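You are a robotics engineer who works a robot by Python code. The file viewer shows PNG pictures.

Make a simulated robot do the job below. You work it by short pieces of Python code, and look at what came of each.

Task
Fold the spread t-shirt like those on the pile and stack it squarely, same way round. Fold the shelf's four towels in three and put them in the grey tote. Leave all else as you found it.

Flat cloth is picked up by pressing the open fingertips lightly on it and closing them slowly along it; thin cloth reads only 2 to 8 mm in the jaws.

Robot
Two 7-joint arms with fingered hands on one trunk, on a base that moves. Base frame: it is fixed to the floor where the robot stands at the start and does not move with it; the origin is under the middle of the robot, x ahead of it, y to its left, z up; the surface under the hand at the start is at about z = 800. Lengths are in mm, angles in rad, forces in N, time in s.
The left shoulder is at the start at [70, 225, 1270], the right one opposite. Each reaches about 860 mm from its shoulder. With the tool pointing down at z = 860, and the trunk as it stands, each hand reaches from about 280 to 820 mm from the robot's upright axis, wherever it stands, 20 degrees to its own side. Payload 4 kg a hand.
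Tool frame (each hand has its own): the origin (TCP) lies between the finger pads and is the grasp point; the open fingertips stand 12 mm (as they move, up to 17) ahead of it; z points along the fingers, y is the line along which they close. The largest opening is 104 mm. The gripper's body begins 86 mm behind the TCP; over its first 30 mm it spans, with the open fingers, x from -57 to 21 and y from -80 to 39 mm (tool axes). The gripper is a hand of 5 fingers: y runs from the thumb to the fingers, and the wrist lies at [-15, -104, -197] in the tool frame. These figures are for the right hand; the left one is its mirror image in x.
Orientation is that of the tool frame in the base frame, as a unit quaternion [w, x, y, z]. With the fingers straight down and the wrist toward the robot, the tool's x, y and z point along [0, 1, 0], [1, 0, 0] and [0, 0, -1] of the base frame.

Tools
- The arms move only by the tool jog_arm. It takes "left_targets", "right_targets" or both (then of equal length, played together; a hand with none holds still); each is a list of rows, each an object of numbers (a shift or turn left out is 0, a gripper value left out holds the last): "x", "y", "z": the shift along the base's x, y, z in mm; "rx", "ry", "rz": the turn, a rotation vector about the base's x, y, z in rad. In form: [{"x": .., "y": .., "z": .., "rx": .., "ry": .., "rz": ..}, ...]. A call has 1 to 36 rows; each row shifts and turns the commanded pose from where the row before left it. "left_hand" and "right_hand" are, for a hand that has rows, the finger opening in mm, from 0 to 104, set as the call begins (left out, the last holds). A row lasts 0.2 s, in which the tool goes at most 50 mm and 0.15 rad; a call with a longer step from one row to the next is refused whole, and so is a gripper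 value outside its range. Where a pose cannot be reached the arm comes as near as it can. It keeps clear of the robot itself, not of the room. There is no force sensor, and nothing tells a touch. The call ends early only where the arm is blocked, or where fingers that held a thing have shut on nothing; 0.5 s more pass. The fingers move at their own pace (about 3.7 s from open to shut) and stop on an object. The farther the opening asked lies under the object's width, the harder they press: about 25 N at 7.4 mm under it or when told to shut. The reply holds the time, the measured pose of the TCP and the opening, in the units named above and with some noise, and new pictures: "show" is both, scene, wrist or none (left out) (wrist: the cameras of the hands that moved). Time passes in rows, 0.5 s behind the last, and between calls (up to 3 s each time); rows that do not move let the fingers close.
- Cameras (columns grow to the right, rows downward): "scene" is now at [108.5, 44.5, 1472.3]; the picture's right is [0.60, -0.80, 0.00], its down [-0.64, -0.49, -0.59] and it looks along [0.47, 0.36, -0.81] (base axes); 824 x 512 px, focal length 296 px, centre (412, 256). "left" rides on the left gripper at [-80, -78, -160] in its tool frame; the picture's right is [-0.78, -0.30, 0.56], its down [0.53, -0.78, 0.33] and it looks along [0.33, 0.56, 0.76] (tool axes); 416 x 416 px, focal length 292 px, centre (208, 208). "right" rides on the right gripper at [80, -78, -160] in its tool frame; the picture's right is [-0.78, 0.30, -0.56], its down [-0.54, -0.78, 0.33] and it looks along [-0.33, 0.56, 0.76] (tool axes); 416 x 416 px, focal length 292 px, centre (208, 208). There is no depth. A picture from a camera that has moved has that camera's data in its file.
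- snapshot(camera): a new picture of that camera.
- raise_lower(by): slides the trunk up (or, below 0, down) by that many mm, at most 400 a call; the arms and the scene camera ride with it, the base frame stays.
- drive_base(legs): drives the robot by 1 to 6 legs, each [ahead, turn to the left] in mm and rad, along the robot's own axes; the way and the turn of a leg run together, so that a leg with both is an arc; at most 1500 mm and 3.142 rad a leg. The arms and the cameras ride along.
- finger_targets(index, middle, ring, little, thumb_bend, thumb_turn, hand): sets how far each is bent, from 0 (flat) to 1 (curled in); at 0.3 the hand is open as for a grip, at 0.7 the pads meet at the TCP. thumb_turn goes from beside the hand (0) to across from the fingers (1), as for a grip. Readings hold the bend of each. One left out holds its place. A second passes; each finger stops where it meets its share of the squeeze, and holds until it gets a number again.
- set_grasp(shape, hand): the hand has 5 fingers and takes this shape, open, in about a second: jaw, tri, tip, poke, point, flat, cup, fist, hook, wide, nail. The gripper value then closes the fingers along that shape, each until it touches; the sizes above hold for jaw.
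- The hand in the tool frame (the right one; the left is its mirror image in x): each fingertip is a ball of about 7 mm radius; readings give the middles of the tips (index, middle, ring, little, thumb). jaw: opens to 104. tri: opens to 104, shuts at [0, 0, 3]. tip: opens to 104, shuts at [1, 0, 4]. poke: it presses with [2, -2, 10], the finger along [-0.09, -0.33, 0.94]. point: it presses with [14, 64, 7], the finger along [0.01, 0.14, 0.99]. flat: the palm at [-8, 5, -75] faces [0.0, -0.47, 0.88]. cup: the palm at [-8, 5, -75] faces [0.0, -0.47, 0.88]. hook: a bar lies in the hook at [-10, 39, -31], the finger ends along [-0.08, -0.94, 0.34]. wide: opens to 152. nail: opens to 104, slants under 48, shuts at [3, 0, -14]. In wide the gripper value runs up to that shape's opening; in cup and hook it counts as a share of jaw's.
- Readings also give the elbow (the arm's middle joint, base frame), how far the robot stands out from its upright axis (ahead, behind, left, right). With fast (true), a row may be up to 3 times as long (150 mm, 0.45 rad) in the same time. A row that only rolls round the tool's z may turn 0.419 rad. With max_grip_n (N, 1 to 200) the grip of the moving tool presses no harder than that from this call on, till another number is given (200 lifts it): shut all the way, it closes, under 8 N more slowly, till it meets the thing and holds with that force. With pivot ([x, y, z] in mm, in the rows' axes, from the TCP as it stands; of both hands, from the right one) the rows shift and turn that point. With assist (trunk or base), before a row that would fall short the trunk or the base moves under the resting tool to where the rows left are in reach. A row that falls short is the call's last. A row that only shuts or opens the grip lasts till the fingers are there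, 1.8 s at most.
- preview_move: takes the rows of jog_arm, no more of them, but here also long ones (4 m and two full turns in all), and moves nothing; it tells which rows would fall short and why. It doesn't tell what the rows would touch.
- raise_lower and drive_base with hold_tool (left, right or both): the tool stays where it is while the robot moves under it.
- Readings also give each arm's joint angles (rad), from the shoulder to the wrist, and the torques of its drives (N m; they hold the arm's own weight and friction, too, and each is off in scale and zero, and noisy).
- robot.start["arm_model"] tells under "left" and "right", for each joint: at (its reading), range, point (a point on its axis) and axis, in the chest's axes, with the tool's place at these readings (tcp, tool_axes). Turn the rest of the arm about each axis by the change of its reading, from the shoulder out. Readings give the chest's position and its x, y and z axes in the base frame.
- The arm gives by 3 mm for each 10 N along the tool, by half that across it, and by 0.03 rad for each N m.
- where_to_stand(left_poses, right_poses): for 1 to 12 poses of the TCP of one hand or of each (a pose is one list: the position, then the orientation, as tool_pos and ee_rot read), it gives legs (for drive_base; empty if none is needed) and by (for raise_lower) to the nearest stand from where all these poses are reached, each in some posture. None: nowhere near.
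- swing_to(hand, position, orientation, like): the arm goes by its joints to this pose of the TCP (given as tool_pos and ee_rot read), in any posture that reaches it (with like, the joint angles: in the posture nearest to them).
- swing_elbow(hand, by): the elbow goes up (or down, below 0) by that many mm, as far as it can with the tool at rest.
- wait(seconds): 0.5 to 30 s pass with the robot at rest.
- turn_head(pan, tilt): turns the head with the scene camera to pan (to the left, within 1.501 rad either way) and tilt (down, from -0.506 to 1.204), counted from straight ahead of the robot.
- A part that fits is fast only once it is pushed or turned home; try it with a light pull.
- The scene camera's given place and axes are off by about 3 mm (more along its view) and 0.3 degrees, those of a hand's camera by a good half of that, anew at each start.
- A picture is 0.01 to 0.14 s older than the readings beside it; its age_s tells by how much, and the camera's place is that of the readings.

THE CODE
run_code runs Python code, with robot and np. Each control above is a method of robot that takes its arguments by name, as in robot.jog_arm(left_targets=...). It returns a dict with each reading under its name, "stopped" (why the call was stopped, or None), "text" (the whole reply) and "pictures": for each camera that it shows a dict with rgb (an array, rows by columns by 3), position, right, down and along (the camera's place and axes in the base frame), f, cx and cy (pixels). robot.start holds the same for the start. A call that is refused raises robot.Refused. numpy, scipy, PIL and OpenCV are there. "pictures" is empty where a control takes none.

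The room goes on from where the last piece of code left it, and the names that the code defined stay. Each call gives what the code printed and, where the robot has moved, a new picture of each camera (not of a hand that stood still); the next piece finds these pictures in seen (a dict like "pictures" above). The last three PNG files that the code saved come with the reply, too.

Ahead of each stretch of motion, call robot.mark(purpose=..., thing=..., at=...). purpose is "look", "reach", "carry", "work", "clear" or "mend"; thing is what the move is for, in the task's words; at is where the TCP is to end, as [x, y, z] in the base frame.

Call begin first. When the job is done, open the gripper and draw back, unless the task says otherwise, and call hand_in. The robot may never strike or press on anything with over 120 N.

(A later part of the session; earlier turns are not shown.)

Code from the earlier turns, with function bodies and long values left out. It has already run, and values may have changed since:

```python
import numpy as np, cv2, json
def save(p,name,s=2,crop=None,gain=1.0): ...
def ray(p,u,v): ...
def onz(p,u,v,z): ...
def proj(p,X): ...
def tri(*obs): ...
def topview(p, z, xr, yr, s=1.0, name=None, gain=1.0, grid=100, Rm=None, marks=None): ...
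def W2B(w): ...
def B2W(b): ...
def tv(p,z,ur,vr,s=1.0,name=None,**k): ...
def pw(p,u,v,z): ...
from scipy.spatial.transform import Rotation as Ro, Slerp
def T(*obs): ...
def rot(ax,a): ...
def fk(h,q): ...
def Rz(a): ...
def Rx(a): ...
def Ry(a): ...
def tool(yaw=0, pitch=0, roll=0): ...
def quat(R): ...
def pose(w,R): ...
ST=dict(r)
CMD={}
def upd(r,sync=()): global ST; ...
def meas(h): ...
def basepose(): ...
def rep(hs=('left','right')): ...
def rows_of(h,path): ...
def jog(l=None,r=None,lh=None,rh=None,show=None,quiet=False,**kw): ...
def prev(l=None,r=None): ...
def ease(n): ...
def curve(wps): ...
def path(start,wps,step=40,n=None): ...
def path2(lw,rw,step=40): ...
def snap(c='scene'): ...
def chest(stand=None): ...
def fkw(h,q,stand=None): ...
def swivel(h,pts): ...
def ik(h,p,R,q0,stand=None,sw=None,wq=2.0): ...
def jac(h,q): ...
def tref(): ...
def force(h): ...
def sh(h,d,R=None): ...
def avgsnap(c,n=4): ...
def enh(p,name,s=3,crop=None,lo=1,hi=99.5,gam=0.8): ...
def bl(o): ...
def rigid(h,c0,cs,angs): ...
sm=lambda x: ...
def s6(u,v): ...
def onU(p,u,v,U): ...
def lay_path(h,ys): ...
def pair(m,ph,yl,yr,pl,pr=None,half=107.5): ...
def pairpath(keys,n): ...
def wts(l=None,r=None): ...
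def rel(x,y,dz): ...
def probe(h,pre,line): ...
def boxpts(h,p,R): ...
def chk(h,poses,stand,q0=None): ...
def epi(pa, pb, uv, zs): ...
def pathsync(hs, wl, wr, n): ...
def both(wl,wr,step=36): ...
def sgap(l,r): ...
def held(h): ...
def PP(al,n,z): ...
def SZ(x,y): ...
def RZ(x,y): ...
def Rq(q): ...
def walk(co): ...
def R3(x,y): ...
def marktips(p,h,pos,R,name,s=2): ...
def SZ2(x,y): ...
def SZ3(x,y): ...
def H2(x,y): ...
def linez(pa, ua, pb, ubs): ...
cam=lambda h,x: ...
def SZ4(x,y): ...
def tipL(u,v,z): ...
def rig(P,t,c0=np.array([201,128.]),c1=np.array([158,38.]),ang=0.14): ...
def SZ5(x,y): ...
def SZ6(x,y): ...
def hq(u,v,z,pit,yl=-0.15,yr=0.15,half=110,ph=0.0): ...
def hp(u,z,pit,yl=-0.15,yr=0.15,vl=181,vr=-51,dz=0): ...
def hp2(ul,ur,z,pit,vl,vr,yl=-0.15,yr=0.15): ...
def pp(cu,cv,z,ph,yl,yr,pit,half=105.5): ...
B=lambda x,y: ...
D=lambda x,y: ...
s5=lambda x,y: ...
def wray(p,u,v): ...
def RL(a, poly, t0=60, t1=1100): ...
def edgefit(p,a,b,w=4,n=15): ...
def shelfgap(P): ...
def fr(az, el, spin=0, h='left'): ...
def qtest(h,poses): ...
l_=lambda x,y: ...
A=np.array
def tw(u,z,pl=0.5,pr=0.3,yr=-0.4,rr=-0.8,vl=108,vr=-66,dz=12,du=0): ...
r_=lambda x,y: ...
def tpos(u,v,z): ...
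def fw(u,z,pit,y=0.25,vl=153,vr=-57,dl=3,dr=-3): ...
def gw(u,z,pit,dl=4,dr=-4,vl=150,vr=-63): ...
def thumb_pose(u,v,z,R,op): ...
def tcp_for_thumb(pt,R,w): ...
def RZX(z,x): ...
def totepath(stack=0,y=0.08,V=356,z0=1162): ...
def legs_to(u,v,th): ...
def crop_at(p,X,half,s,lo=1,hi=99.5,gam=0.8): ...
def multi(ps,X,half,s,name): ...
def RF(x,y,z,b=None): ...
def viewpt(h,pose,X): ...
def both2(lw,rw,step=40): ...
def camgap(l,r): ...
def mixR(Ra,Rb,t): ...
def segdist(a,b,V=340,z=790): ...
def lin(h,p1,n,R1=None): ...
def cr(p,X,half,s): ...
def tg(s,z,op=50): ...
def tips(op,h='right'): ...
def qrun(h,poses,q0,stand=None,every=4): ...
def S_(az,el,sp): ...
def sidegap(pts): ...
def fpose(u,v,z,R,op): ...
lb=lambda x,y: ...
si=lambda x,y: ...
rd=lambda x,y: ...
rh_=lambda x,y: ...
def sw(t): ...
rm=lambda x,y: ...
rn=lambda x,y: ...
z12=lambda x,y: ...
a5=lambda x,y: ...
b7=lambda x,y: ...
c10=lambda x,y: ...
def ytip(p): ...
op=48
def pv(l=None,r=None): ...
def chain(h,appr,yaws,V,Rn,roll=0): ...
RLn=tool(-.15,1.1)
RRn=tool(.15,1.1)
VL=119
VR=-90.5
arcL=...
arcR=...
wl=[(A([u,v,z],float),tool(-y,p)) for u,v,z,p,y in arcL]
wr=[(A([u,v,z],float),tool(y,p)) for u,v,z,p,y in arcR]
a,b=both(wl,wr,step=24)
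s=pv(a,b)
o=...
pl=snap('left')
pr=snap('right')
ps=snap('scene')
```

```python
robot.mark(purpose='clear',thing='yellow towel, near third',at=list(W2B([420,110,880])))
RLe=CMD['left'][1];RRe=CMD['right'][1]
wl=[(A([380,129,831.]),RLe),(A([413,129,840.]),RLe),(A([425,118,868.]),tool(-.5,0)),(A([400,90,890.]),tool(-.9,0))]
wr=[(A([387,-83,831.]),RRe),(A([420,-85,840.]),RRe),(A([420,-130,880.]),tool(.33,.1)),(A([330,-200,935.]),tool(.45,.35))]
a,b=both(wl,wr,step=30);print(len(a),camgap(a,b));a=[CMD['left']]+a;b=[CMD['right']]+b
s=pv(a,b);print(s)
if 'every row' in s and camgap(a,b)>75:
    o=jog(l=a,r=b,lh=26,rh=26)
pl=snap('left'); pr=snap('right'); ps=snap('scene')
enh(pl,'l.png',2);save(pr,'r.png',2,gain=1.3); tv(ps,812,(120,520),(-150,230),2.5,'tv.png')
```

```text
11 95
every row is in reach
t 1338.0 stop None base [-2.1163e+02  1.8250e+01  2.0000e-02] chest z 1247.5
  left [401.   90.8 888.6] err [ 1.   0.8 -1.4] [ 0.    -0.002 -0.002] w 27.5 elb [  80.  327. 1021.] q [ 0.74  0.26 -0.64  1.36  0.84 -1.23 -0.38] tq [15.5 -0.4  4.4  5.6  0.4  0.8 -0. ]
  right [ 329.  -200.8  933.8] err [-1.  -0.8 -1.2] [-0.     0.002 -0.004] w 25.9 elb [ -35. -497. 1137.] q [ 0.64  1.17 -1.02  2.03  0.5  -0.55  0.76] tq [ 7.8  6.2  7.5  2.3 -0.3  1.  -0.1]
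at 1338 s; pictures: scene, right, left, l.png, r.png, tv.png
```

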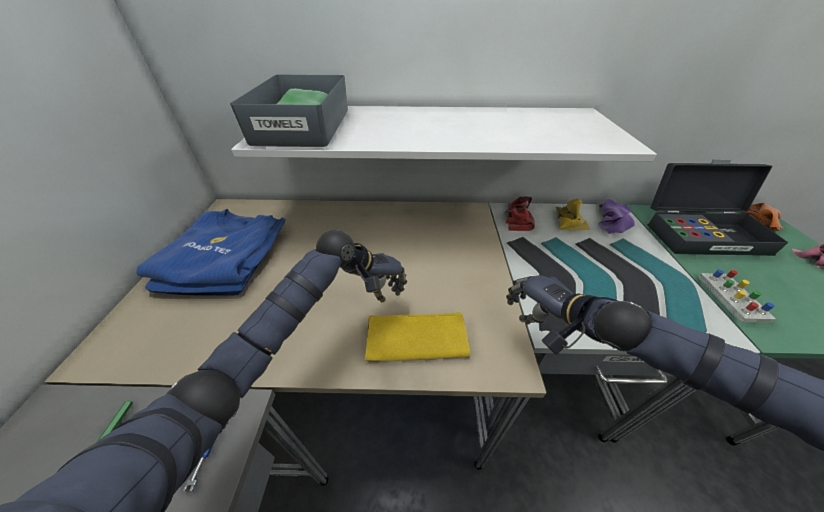

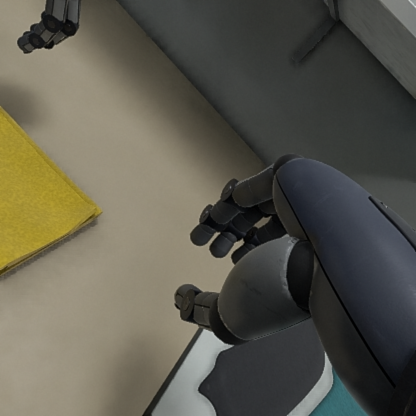

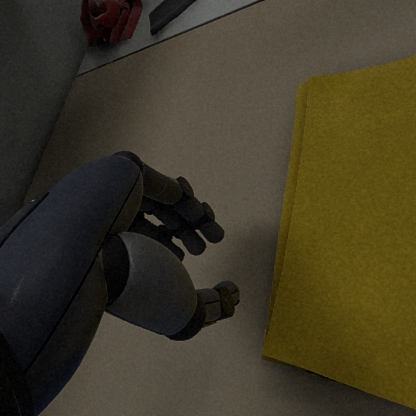

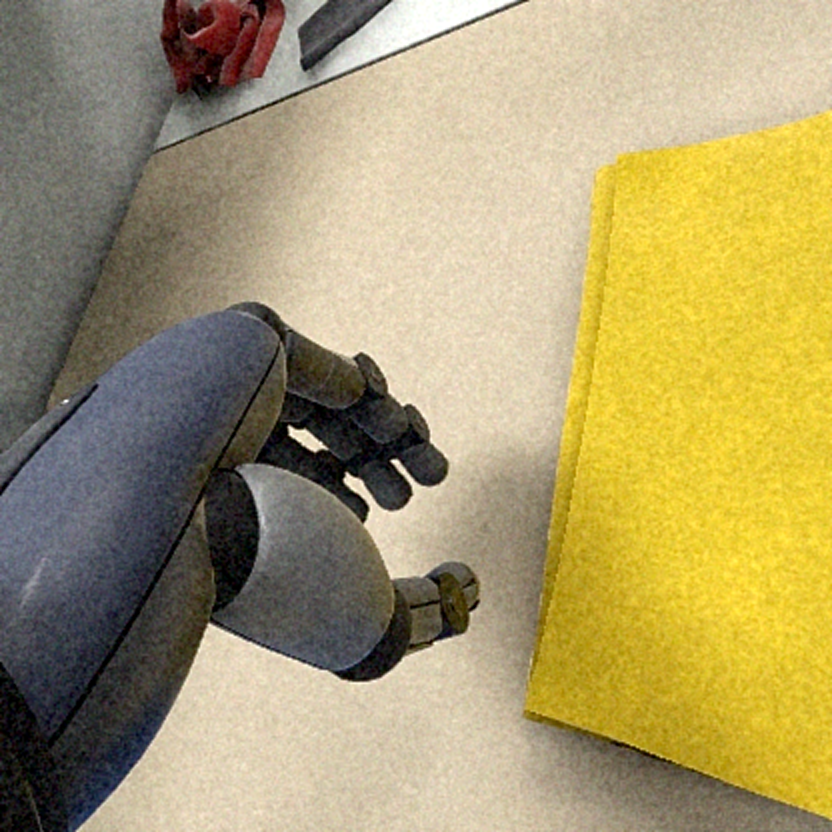

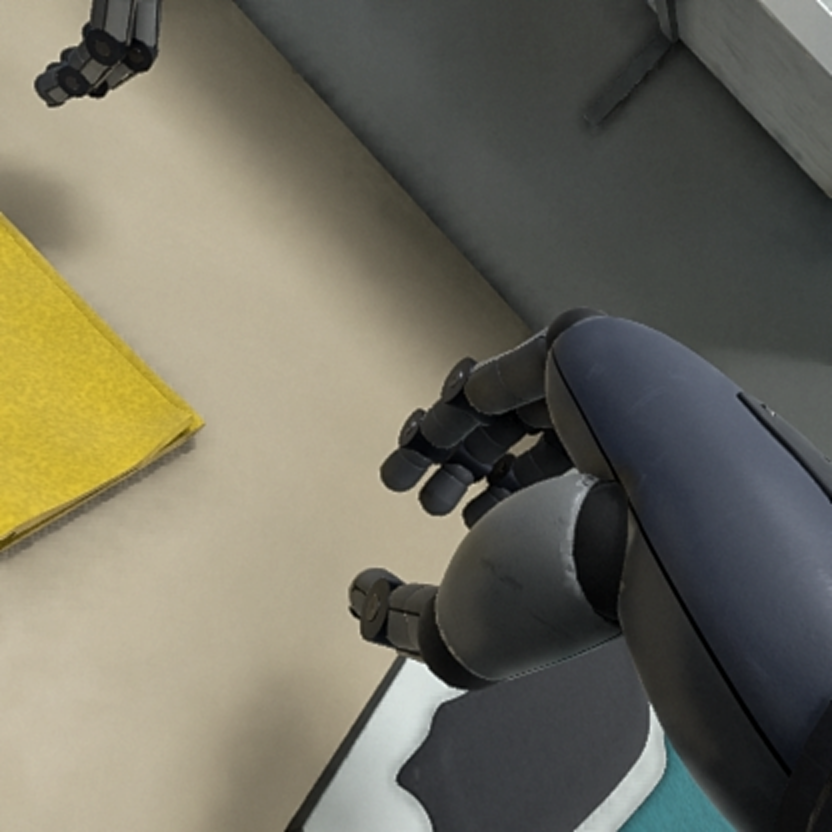

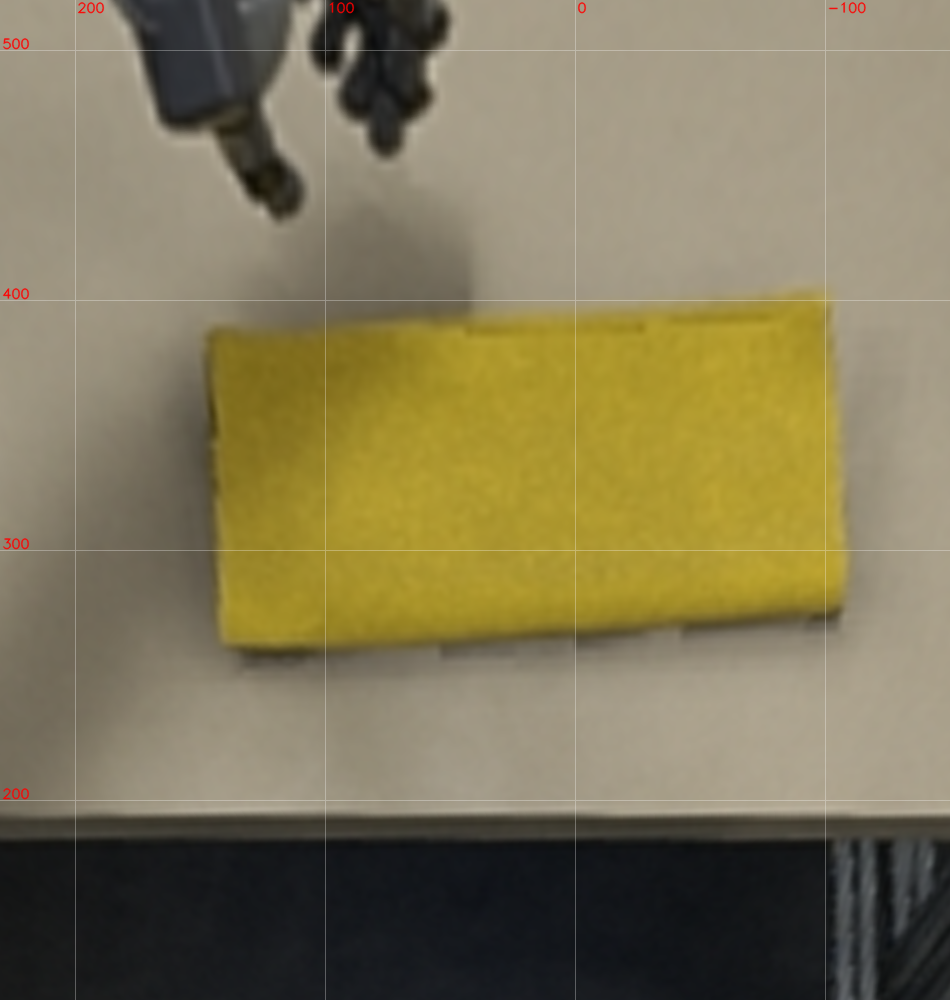

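```python
print(T((pl,309,77),(pr,101.5,212.5)))
save(pr,'r.png',8,crop=(0,190,120,290),gain=1.2)
R=tool(-1.516,.014);ax=A([np.cos(-1.516),np.sin(-1.516),0])
c=A([325,144,0.])+106*ax;print(c)
print((A([c[0],c[1],816.5])+tips(85,'left')@R.T).round(1))
```

```text
(array([ 389.7, -101.8,  825.4]), [0.6, 0.6])
[330.80550432  38.15909997   0.        ]
[[327.3 -12.2 813.5]
 [344.  -11.2 813.7]
 [360.6 -11.3 817.2]
 [376.  -10.8 829. ]
 [328.   89.  812.3]]
at 1338 s; pictures: r.png
```

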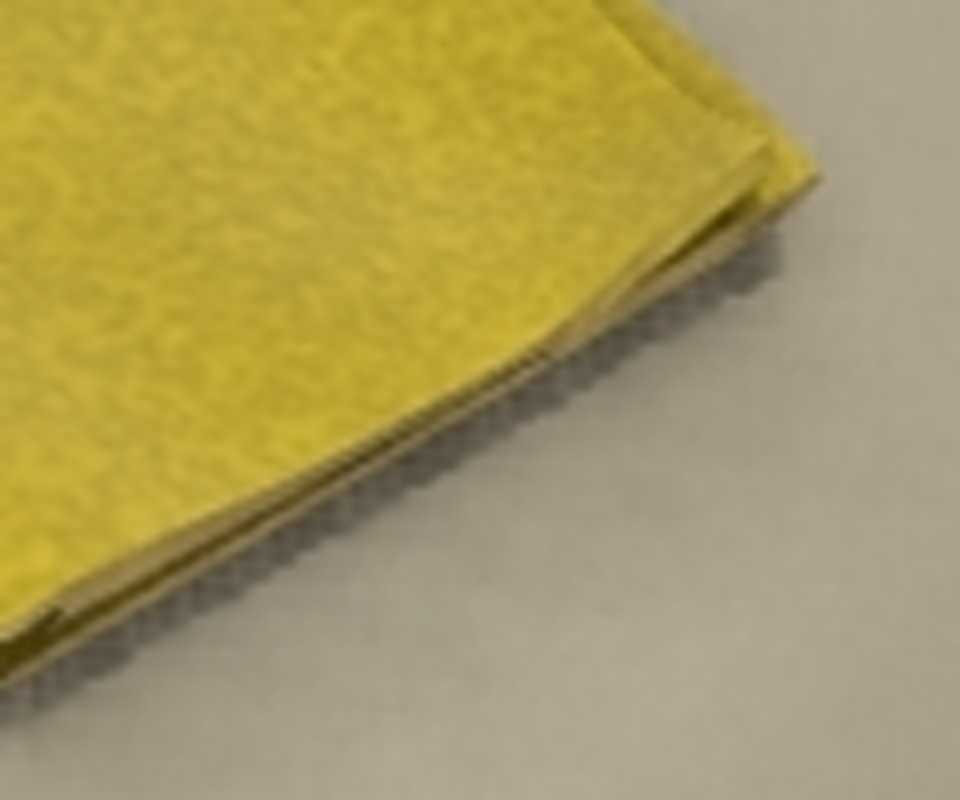

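```python
Rs0=tool(-1.516,.014)
wl=[(A([358,56,868.]),tool(-1.3,.01)),(A([333,39,838.]),Rs0),(A([331,38,816.5]),Rs0)]
wr=[(A([295,-215,945.]),tool(.45,.38)),(A([262,-228,955.]),tool(.45,.41)),(A([235,-235,960.]),tool(.45,.43))]
a,b=both(wl,wr,step=17);print(len(a),camgap(a,b));s=pv(a,b);print(s)
sw=[(A([331,38,816.5])+(A([267,119,816.5])-A([331,38,816.5]))*t,tool(-1.516+(1.486)*t,.014)) for t in np.clip(ease(16),0,1)]
print(pv(a+sw),max(Ro.from_matrix(y[1]@x[1].T).magnitude() for x,y in zip(sw,sw[1:])))
if 'every row' in s:
    robot.mark(purpose='reach',thing='folded yellow towel',at=list(W2B(wl[-1][0])))
    o=jog(l=a,r=b,lh=85)
    print({k:np.round(v,1).tolist() for k,v in o.items() if 'left_fingertips' in k})
pl=snap('left'); ps=snap('scene')
enh(pl,'l.png',2); tv(ps,812,(120,520),(-150,230),2.5,'tv.png')
```

```text
12 306
every row is in reach
every row is in reach 0.10478205128205158
t 1340.8 stop None base [-2.1163e+02  1.8250e+01  2.0000e-02] chest z 1247.7
  left [332.7  37.5 820.1] err [ 1.7 -0.5  3.6] [-0.004 -0.008  0.002] w 83.7 elb [  73.  305. 1007.] q [ 0.7   0.2  -0.75  1.21  1.13 -1.26 -1.01] tq [10.5 -0.7  1.9  4.2  0.1  0.   0. ]
  right [ 233.4 -235.4  959.7] err [-1.6 -0.4 -0.3] [ 0.001 -0.003  0.002] w 25.9 elb [-111. -532. 1227.] q [ 0.19  1.54 -0.8   2.32 -0.17 -0.4   1.47] tq [ 5.2  8.7  6.3  2.2 -0.3  0.2 -0.1]
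{'left_fingertips': [[-5.1, 49.2, 3.3], [11.1, 50.3, 3.5], [28.3, 50.1, 0.0], [41.8, 49.3, -15.9], [1.2, -51.1, 2.8]]}
at 1341 s; pictures: scene, right, left, l.png, tv.png
```

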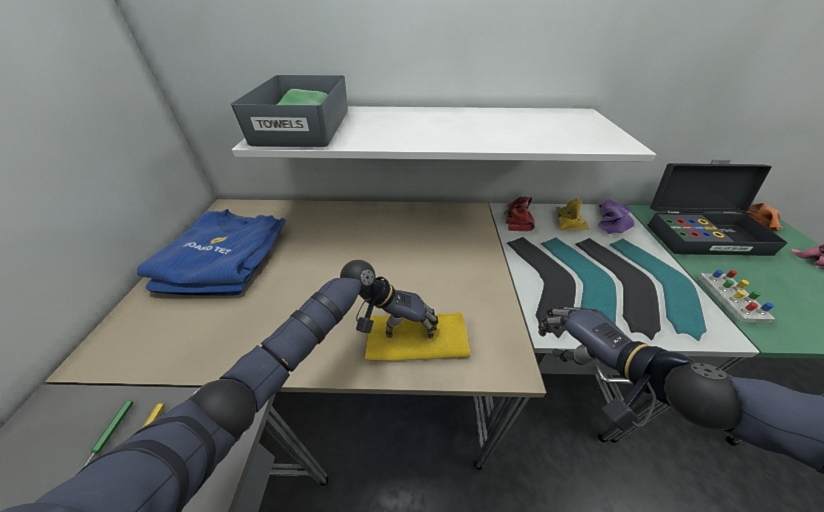

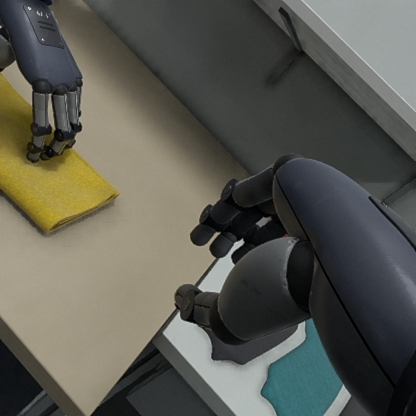

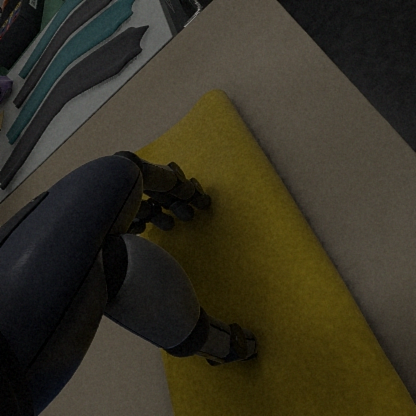

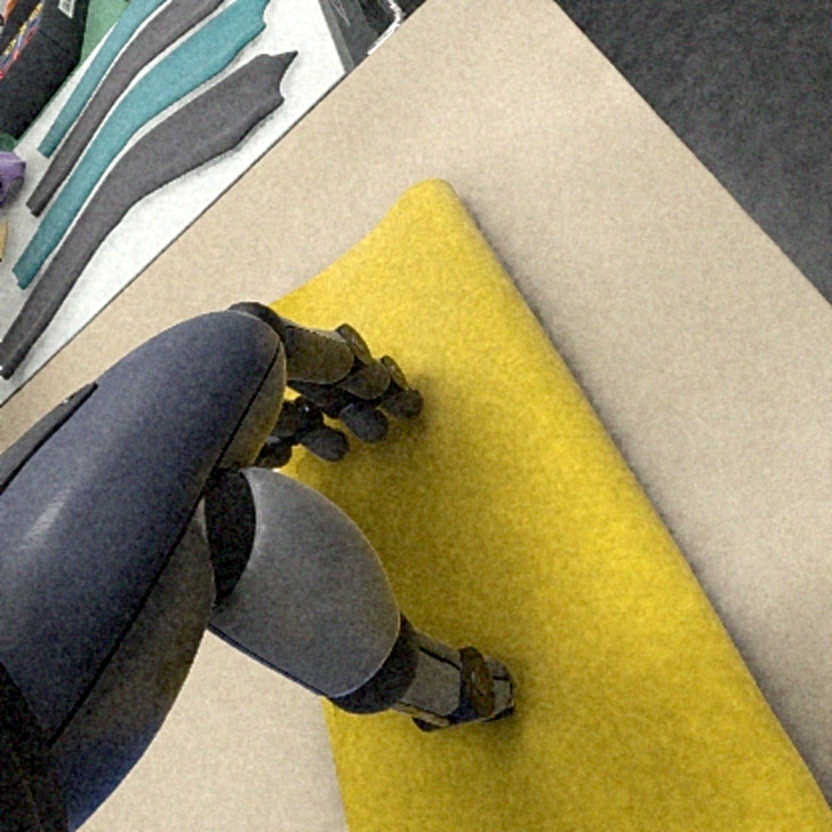

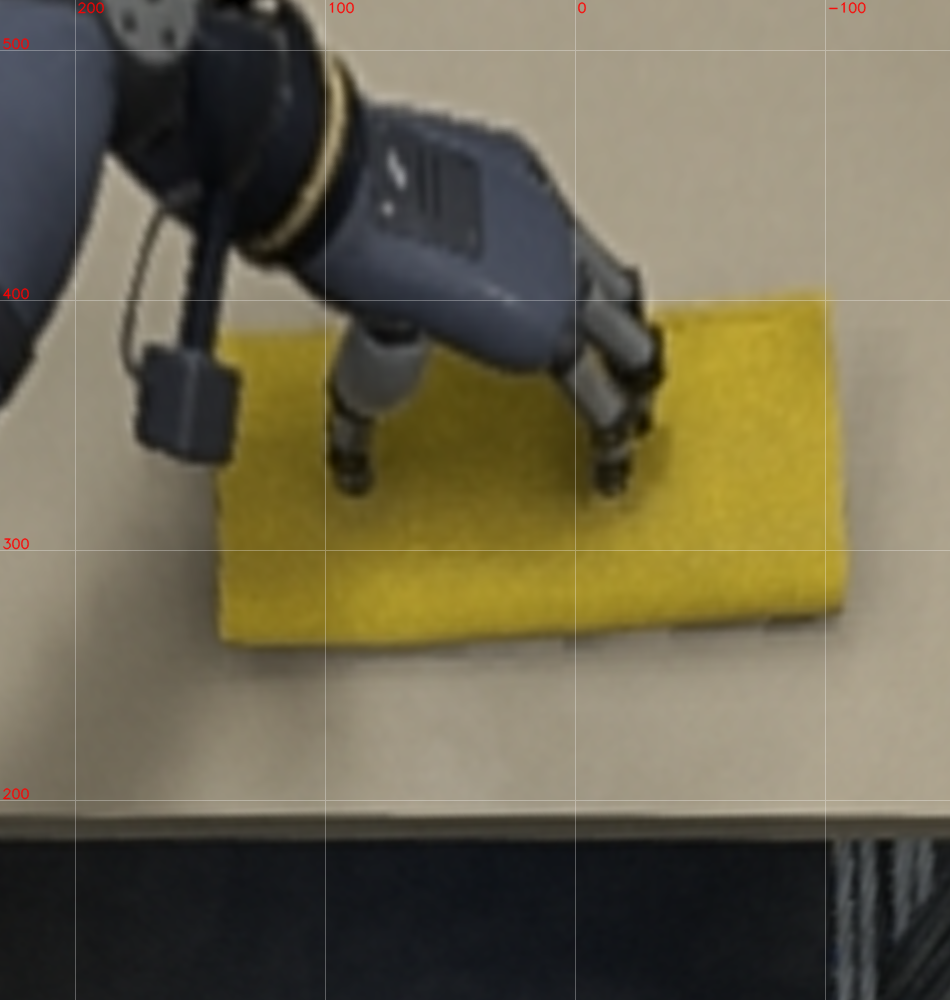

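```python
sw=[(A([331,38,818.5])+(A([267,119,818.5])-A([331,38,818.5]))*t,tool(-1.516+(1.486)*t,.014)) for t in np.clip(ease(16),0,1)]
robot.mark(purpose='work',thing='folded yellow towel, turned to the table edge',at=list(W2B(sw[-1][0])))
o=jog(l=sw)
pl=snap('left'); pr=snap('right'); ps=snap('scene')
enh(pl,'l.png',2);save(pr,'r.png',2,gain=1.3); tv(ps,812,(100,500),(-60,320),2.5,'tv.png')
```

```text
t 1344.4 stop None base [-2.1163e+02  1.8250e+01  2.0000e-02] chest z 1247.8
  left [268.  117.8 820.2] err [ 1.  -1.2  1.7] [-0.003 -0.007 -0.008] w 74.6 elb [-82. 312. 930.] q [ 0.15  0.22 -0.58  1.92 -0.08 -1.35  0.58] tq [ 5.1  0.   0.8  4.  -0.  -0.3 -0. ]
at 1345 s; pictures: scene, left, l.png, r.png, tv.png
```

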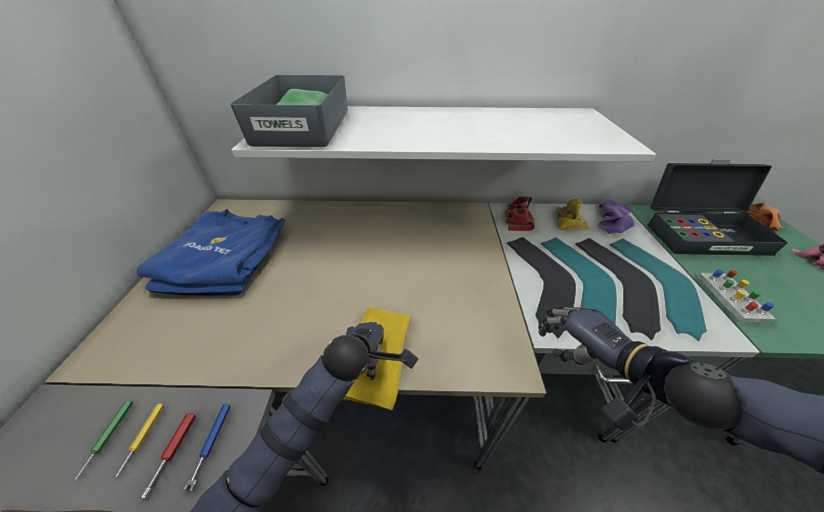

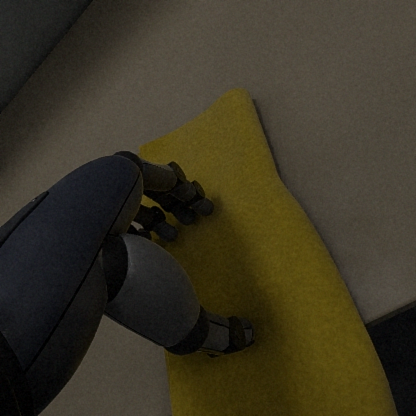

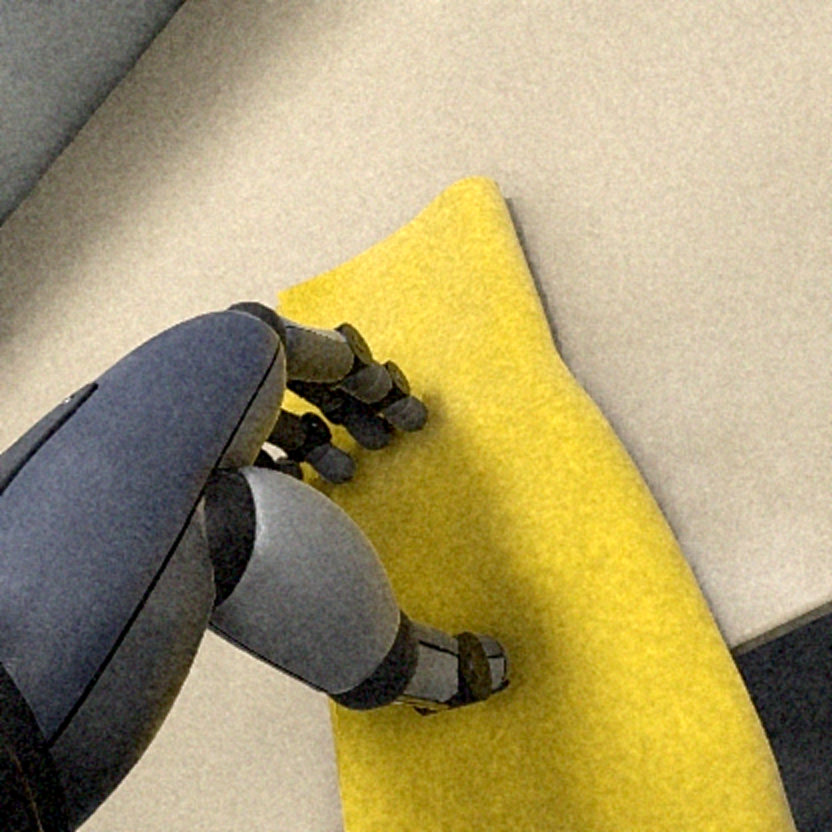

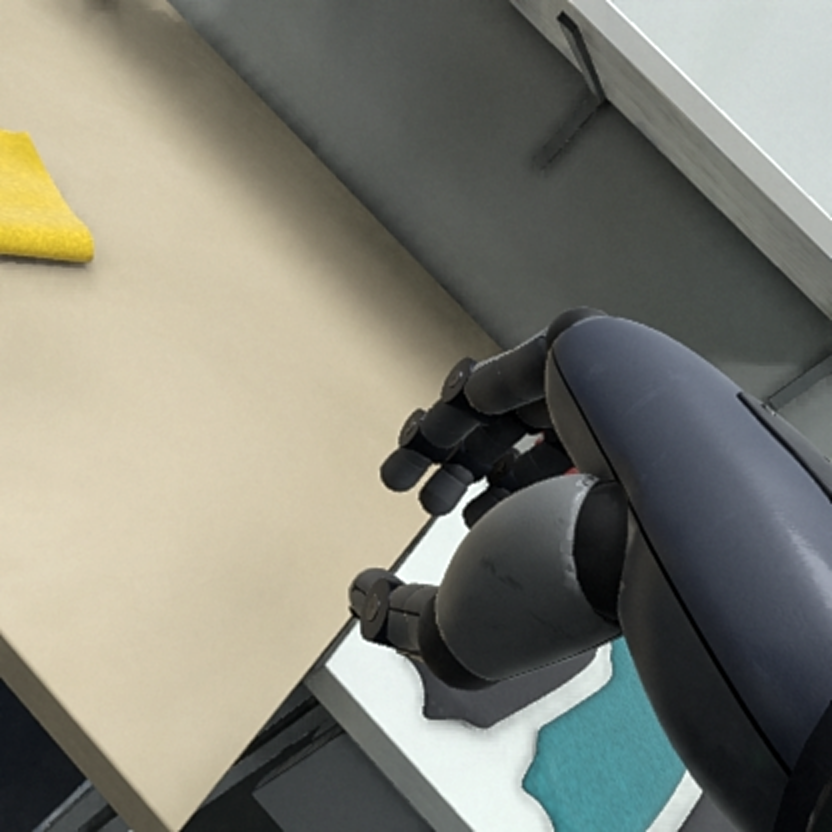

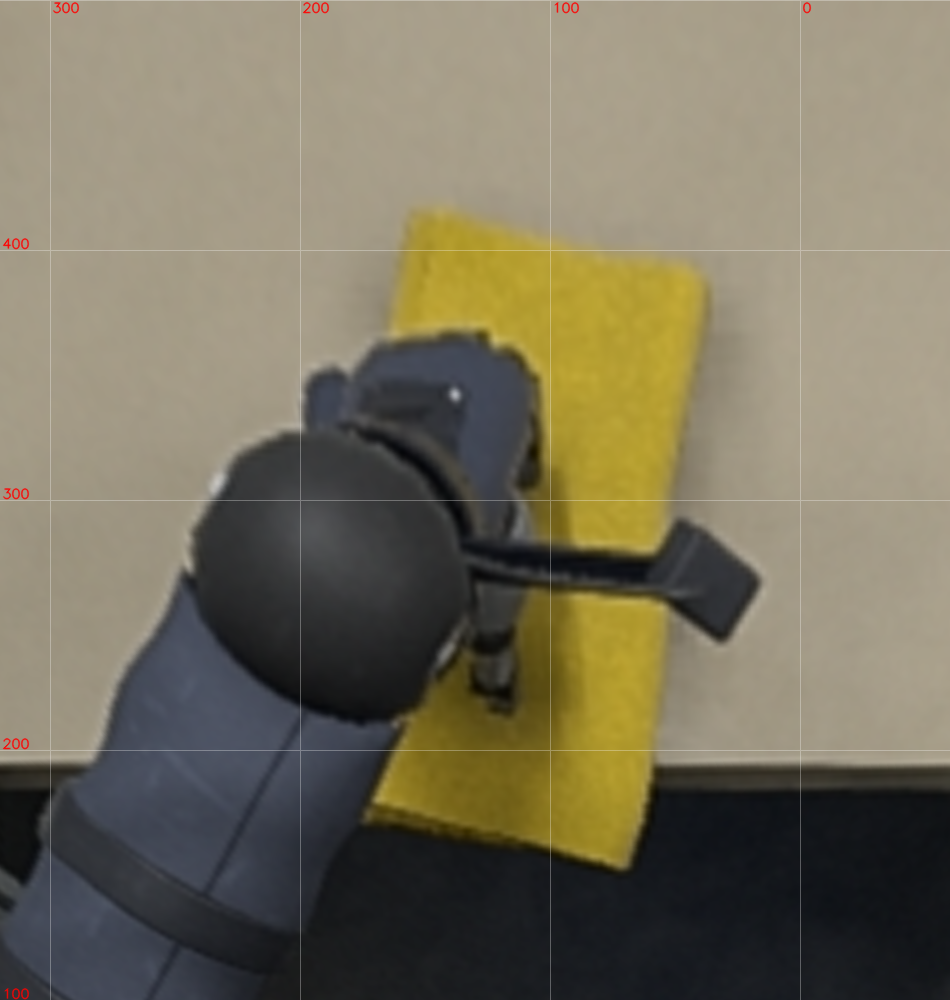

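```python
a=lin('left',[261.5,119,818.8],3,tool(.08,.014))
o=jog(l=a,quiet=True)
robot.mark(purpose='reach',thing='folded yellow towel, near end',at=list(W2B([184,127,808])))
wl=[(A([261,119,840.]),tool(.08,.014)),(A([232,123,875.]),tool(.03,.3)),(A([175,128,880.]),tool(-.03,.7))]
a=path('left',wl,step=30);s=pv(a);print(len(a),s)
if 'every row' in s: o=jog(l=a)
pl=snap('left'); pr=snap('right'); ps=snap('scene')
enh(pl,'l.png',2); tv(ps,812,(100,500),(-60,320),2.5,'tv.png')
```

```text
9 every row is in reach
t 1347.9 stop None base [-2.1163e+02  1.8250e+01  2.0000e-02] chest z 1247.8
  left [175.9 128.1 879.6] err [ 0.9  0.1 -0.4] [ 0.002 -0.002 -0.002] w 85.1 elb [-236.  383.  960.] q [-0.34  0.47 -0.77  2.21 -1.13 -0.87  1.27] tq [ 0.5  2.   0.8  7.1 -1.   0.4  0.1]
at 1348 s; pictures: scene, left, l.png, tv.png
```

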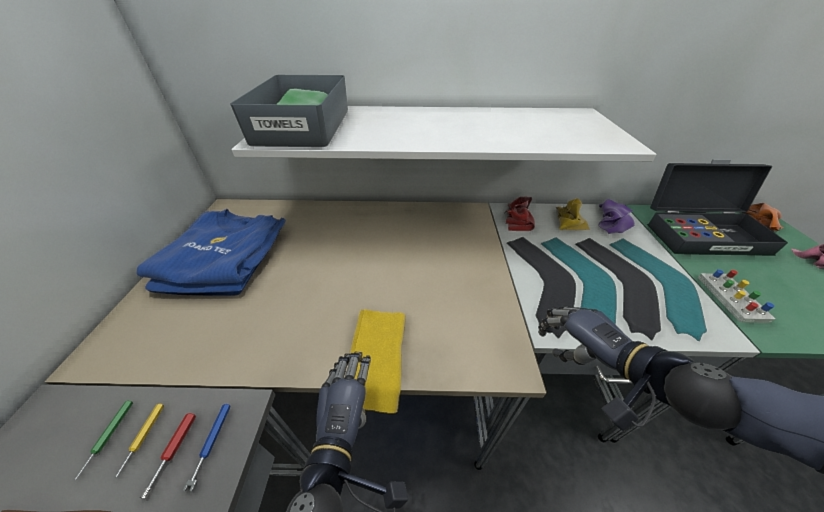

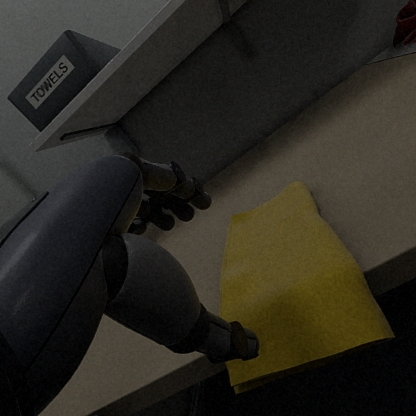

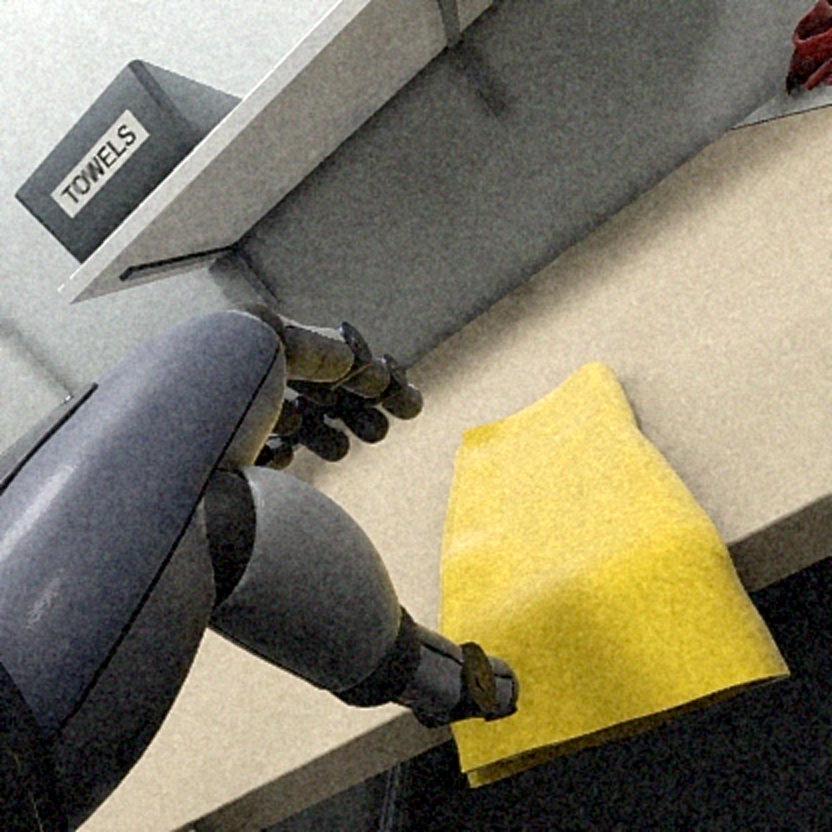

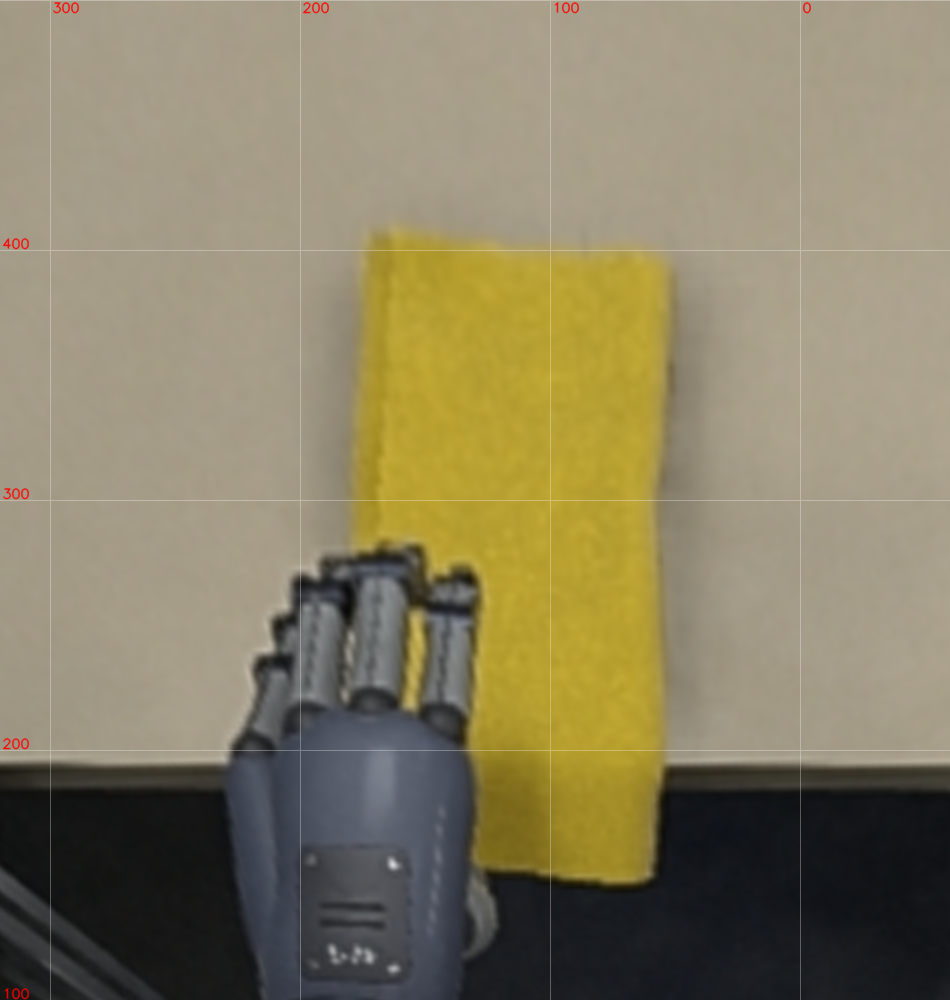

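```python
save(ps,'s.png',8,crop=(340,380,420,430)); enh(pl,'l.png',5,crop=(200,260,416,416),gam=0.6)
print(T((pl,394.5,338),(ps,397,412.5)))
es=[(397,412.5),(385,412),(375,410.5),(365,409.5)]
for u,v in[(370,342),(340,352),(310,362),(280,372)]:print(RL((pl,u,v),[(ps,*q) for q in es]))
for U in(160,168,176,184):print(U,onU(pl,236,393,U).round(1),onU(pl,290,375,U).round(1))
```

```text
(array([158.7,  62. , 782.1]), [1.0, 1.0])
(array([156.,  76., 789.]), 0.0)
(array([157.,  95., 790.]), 0.0)
(array([160., 116., 790.]), 0.0)
(array([155., 135., 797.]), 3.6)
160 [160.  176.7 790.7] [160.  134.  786.3]
168 [168.  183.2 782.1] [168.  138.3 777.5]
176 [176.  189.7 773.5] [176.  142.6 768.6]
184 [184.  196.3 764.9] [184.  146.9 759.8]
at 1348 s; pictures: s.png, l.png
```

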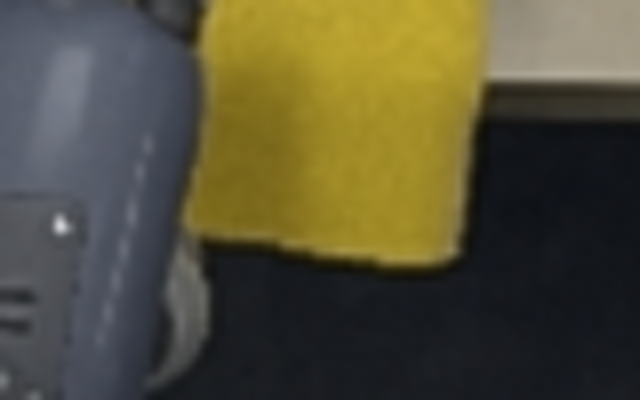

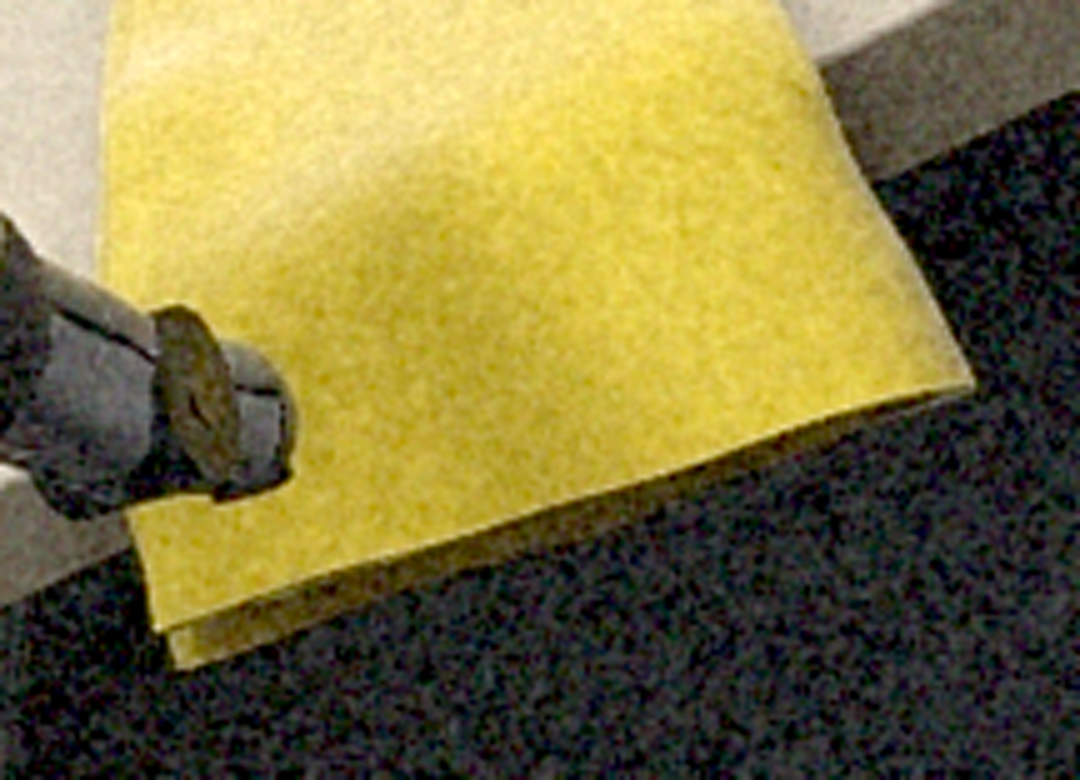

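```python
Rg=tool(-.07,1.3);V=117.5
wl=[(A([140,124,850.]),tool(-.05,1.0)),thumb_pose(120,V+4,775,tool(-.07,1.25),66),thumb_pose(128,V+3,754,Rg,66)]
a=path('left',wl,step=32)
a2=[thumb_pose(u,V+d,z,Rg,66) for u,d,z in[(150,2,754),(172,1,755),(189,0,757),(190,0,767),(186,0,777),(181,0,786),(180,0,791)]]
cl=[(a2[-1][0]+(A([184,V-1,806.5])-a2[-1][0])*k/10,Rg) for k in range(1,11)]
lift=[(A([192,V-1,850.]),tool(-.07,1.25)),(A([237,V+5,930.]),tool(-.05,1.15)),(A([317,140,1020.]),tool(0,1.05)),(A([385,180,1120.]),tool(.05,.95)),(A([445,245,1230.]),tool(.1,.9)),(A([490,305,1318.]),tool(.12,.85))]
print(len(a),pv(a+a2+[cl[-1]]+lift))
print([(p_+R_@A([0,-46,3])).round()[[0,2]].tolist() for p_,R_ in a])
q=np.array(ST['left_joint angles']);g=[]
for p_,R_ in a+a2:
    q,e,pts=ik('left',p_,R_,q);g.append(round(sidegap(pts)))
print(g)
```

```text
7 every row is in reach
[[137.0, 844.0], [127.0, 833.0], [119.0, 817.0], [117.0, 801.0], [117.0, 783.0], [121.0, 763.0], [127.0, 750.0]]
[171, 167, 152, 133, 115, 101, 97, 98, 98, 100, 102, 104, 106, 107]
at 1348 s; pictures: scene
```

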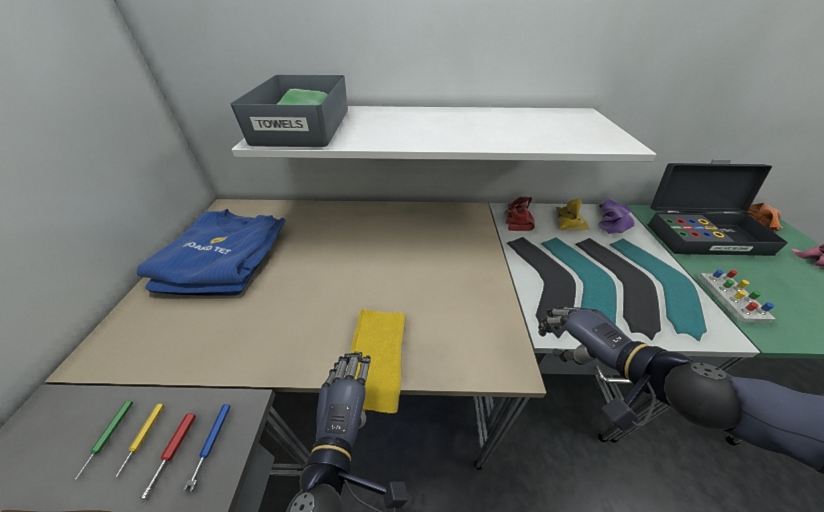

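```python
o=jog(l=a,lh=66)
pl=snap('left'); enh(pl,'l.png',2,gam=0.65)
```

```text
t 1349.9 stop None base [-2.1163e+02  1.8250e+01  2.0000e-02] chest z 1247.8
  left [137.1 119.7 794.4] err [ 0.4 -0.2 -0.3] [0.004 0.002 0.002] w 66.1 elb [-206.  356.  941.] q [-0.22  0.39 -1.01  1.4  -2.23 -1.34  2.38] tq [ 0.3  1.3  0.4  6.  -0.6 -0.7 -0. ]
at 1350 s; pictures: scene, left, l.png
```

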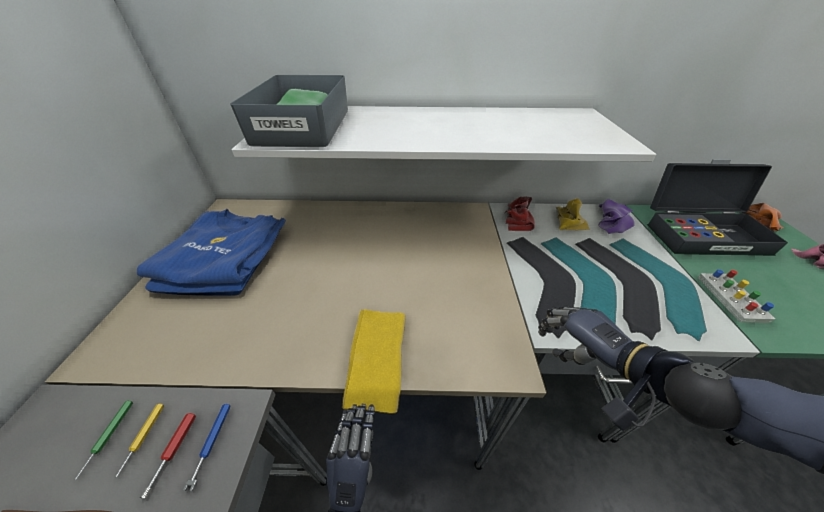

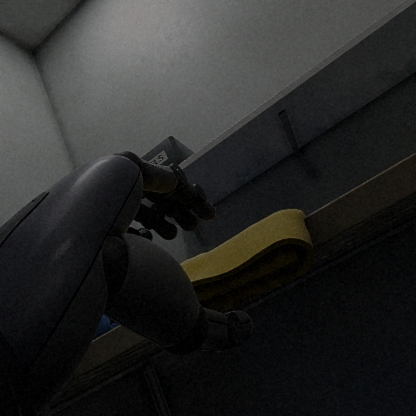

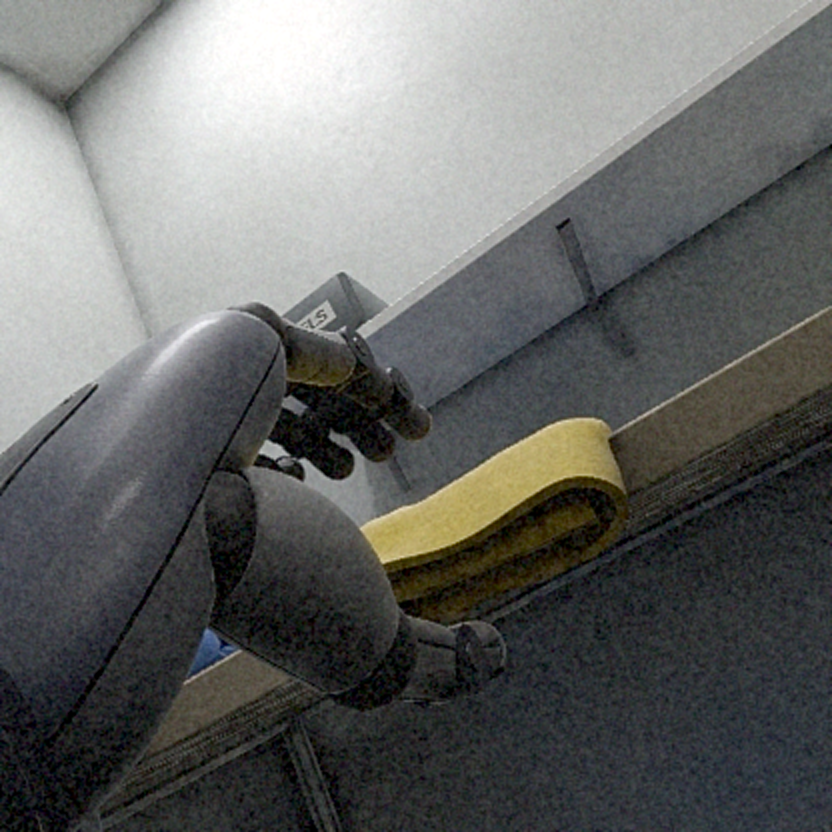

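```python
enh(pl,'l.png',6,crop=(170,190,340,350),gam=0.55)
for px in[(226,309),(240,303),(270,290),(222,275)]:
    print(px,[onU(pl,*px,U).round(1).tolist() for U in(160,172,184)])
```

```text
(226, 309) [[160.0, 137.1, 766.0], [172.0, 142.1, 766.2], [184.0, 147.1, 766.4]]
(240, 303) [[160.0, 125.6, 765.2], [172.0, 129.9, 765.3], [184.0, 134.2, 765.5]]
(270, 290) [[160.0, 102.2, 763.5], [172.0, 105.1, 763.6], [184.0, 108.0, 763.6]]
(222, 275) [[160.0, 128.3, 788.1], [172.0, 132.8, 789.6], [184.0, 137.3, 791.1]]
at 1350 s; pictures: l.png
```

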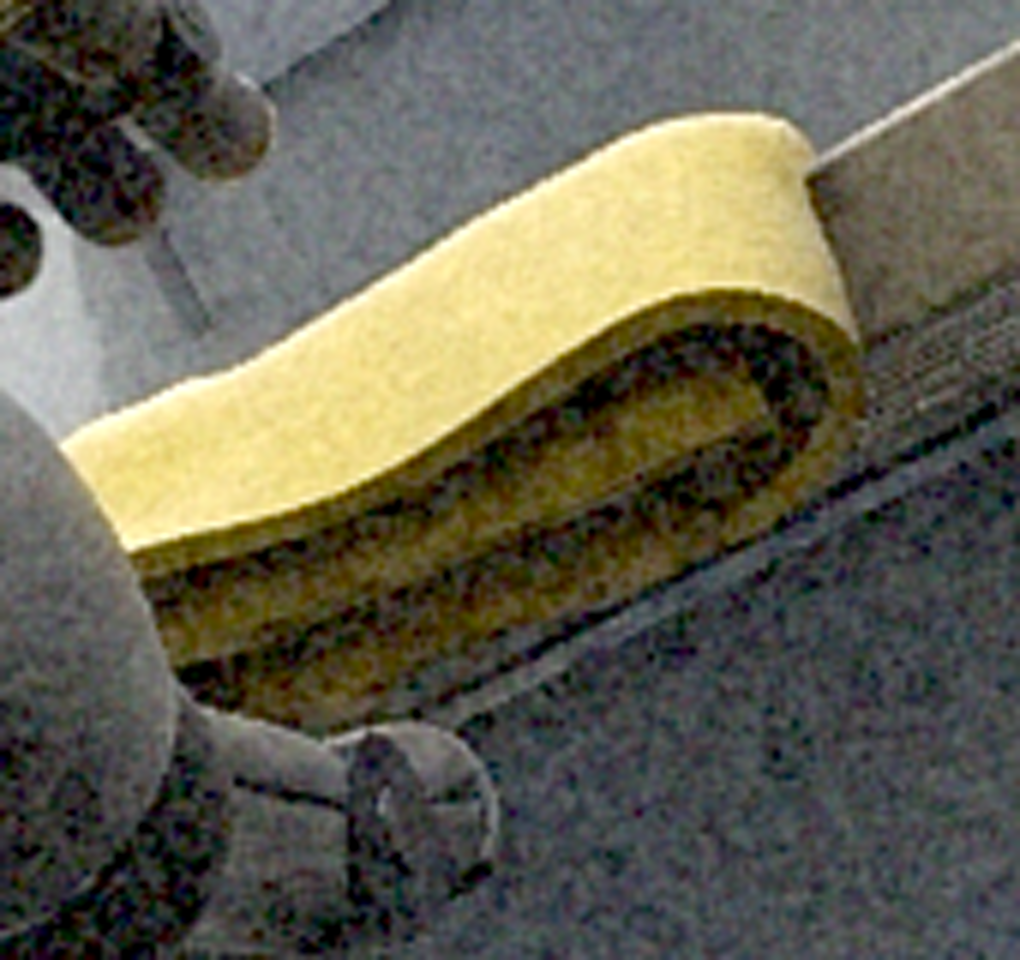

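```python
op2=72
a2=[thumb_pose(u,V+d,z,Rg,op2) for u,d,z in[(142,2.5,750),(162,1.5,747),(182,.5,747),(194,0,749),(194,0,758),(190,0,766),(184,0,775),(180,0,784),(180,0,791)]]
s=pv(a2);print(s)
if 'every row' in s: o=jog(l=a2,lh=op2)
pl=snap('left'); ps=snap('scene');enh(pl,'l.png',4,crop=(140,170,360,380),gam=0.55);tv(ps,812,(100,500),(-60,320),2,'tv.png')
```

```text
every row is in reach
t 1352.0 stop None base [-2.1163e+02  1.8250e+01  2.0000e-02] chest z 1247.8
  left [190.2 116.8 833.9] err [ 0.7 -0.1 -0.6] [0.006 0.005 0.001] w 71.8 elb [-185.  365.  941.] q [-0.15  0.42 -0.97  1.54 -2.14 -1.19  2.29] tq [ 1.9  1.4  1.   6.  -0.8 -0.8  0.1]
at 1352 s; pictures: scene, left, l.png, tv.png
```

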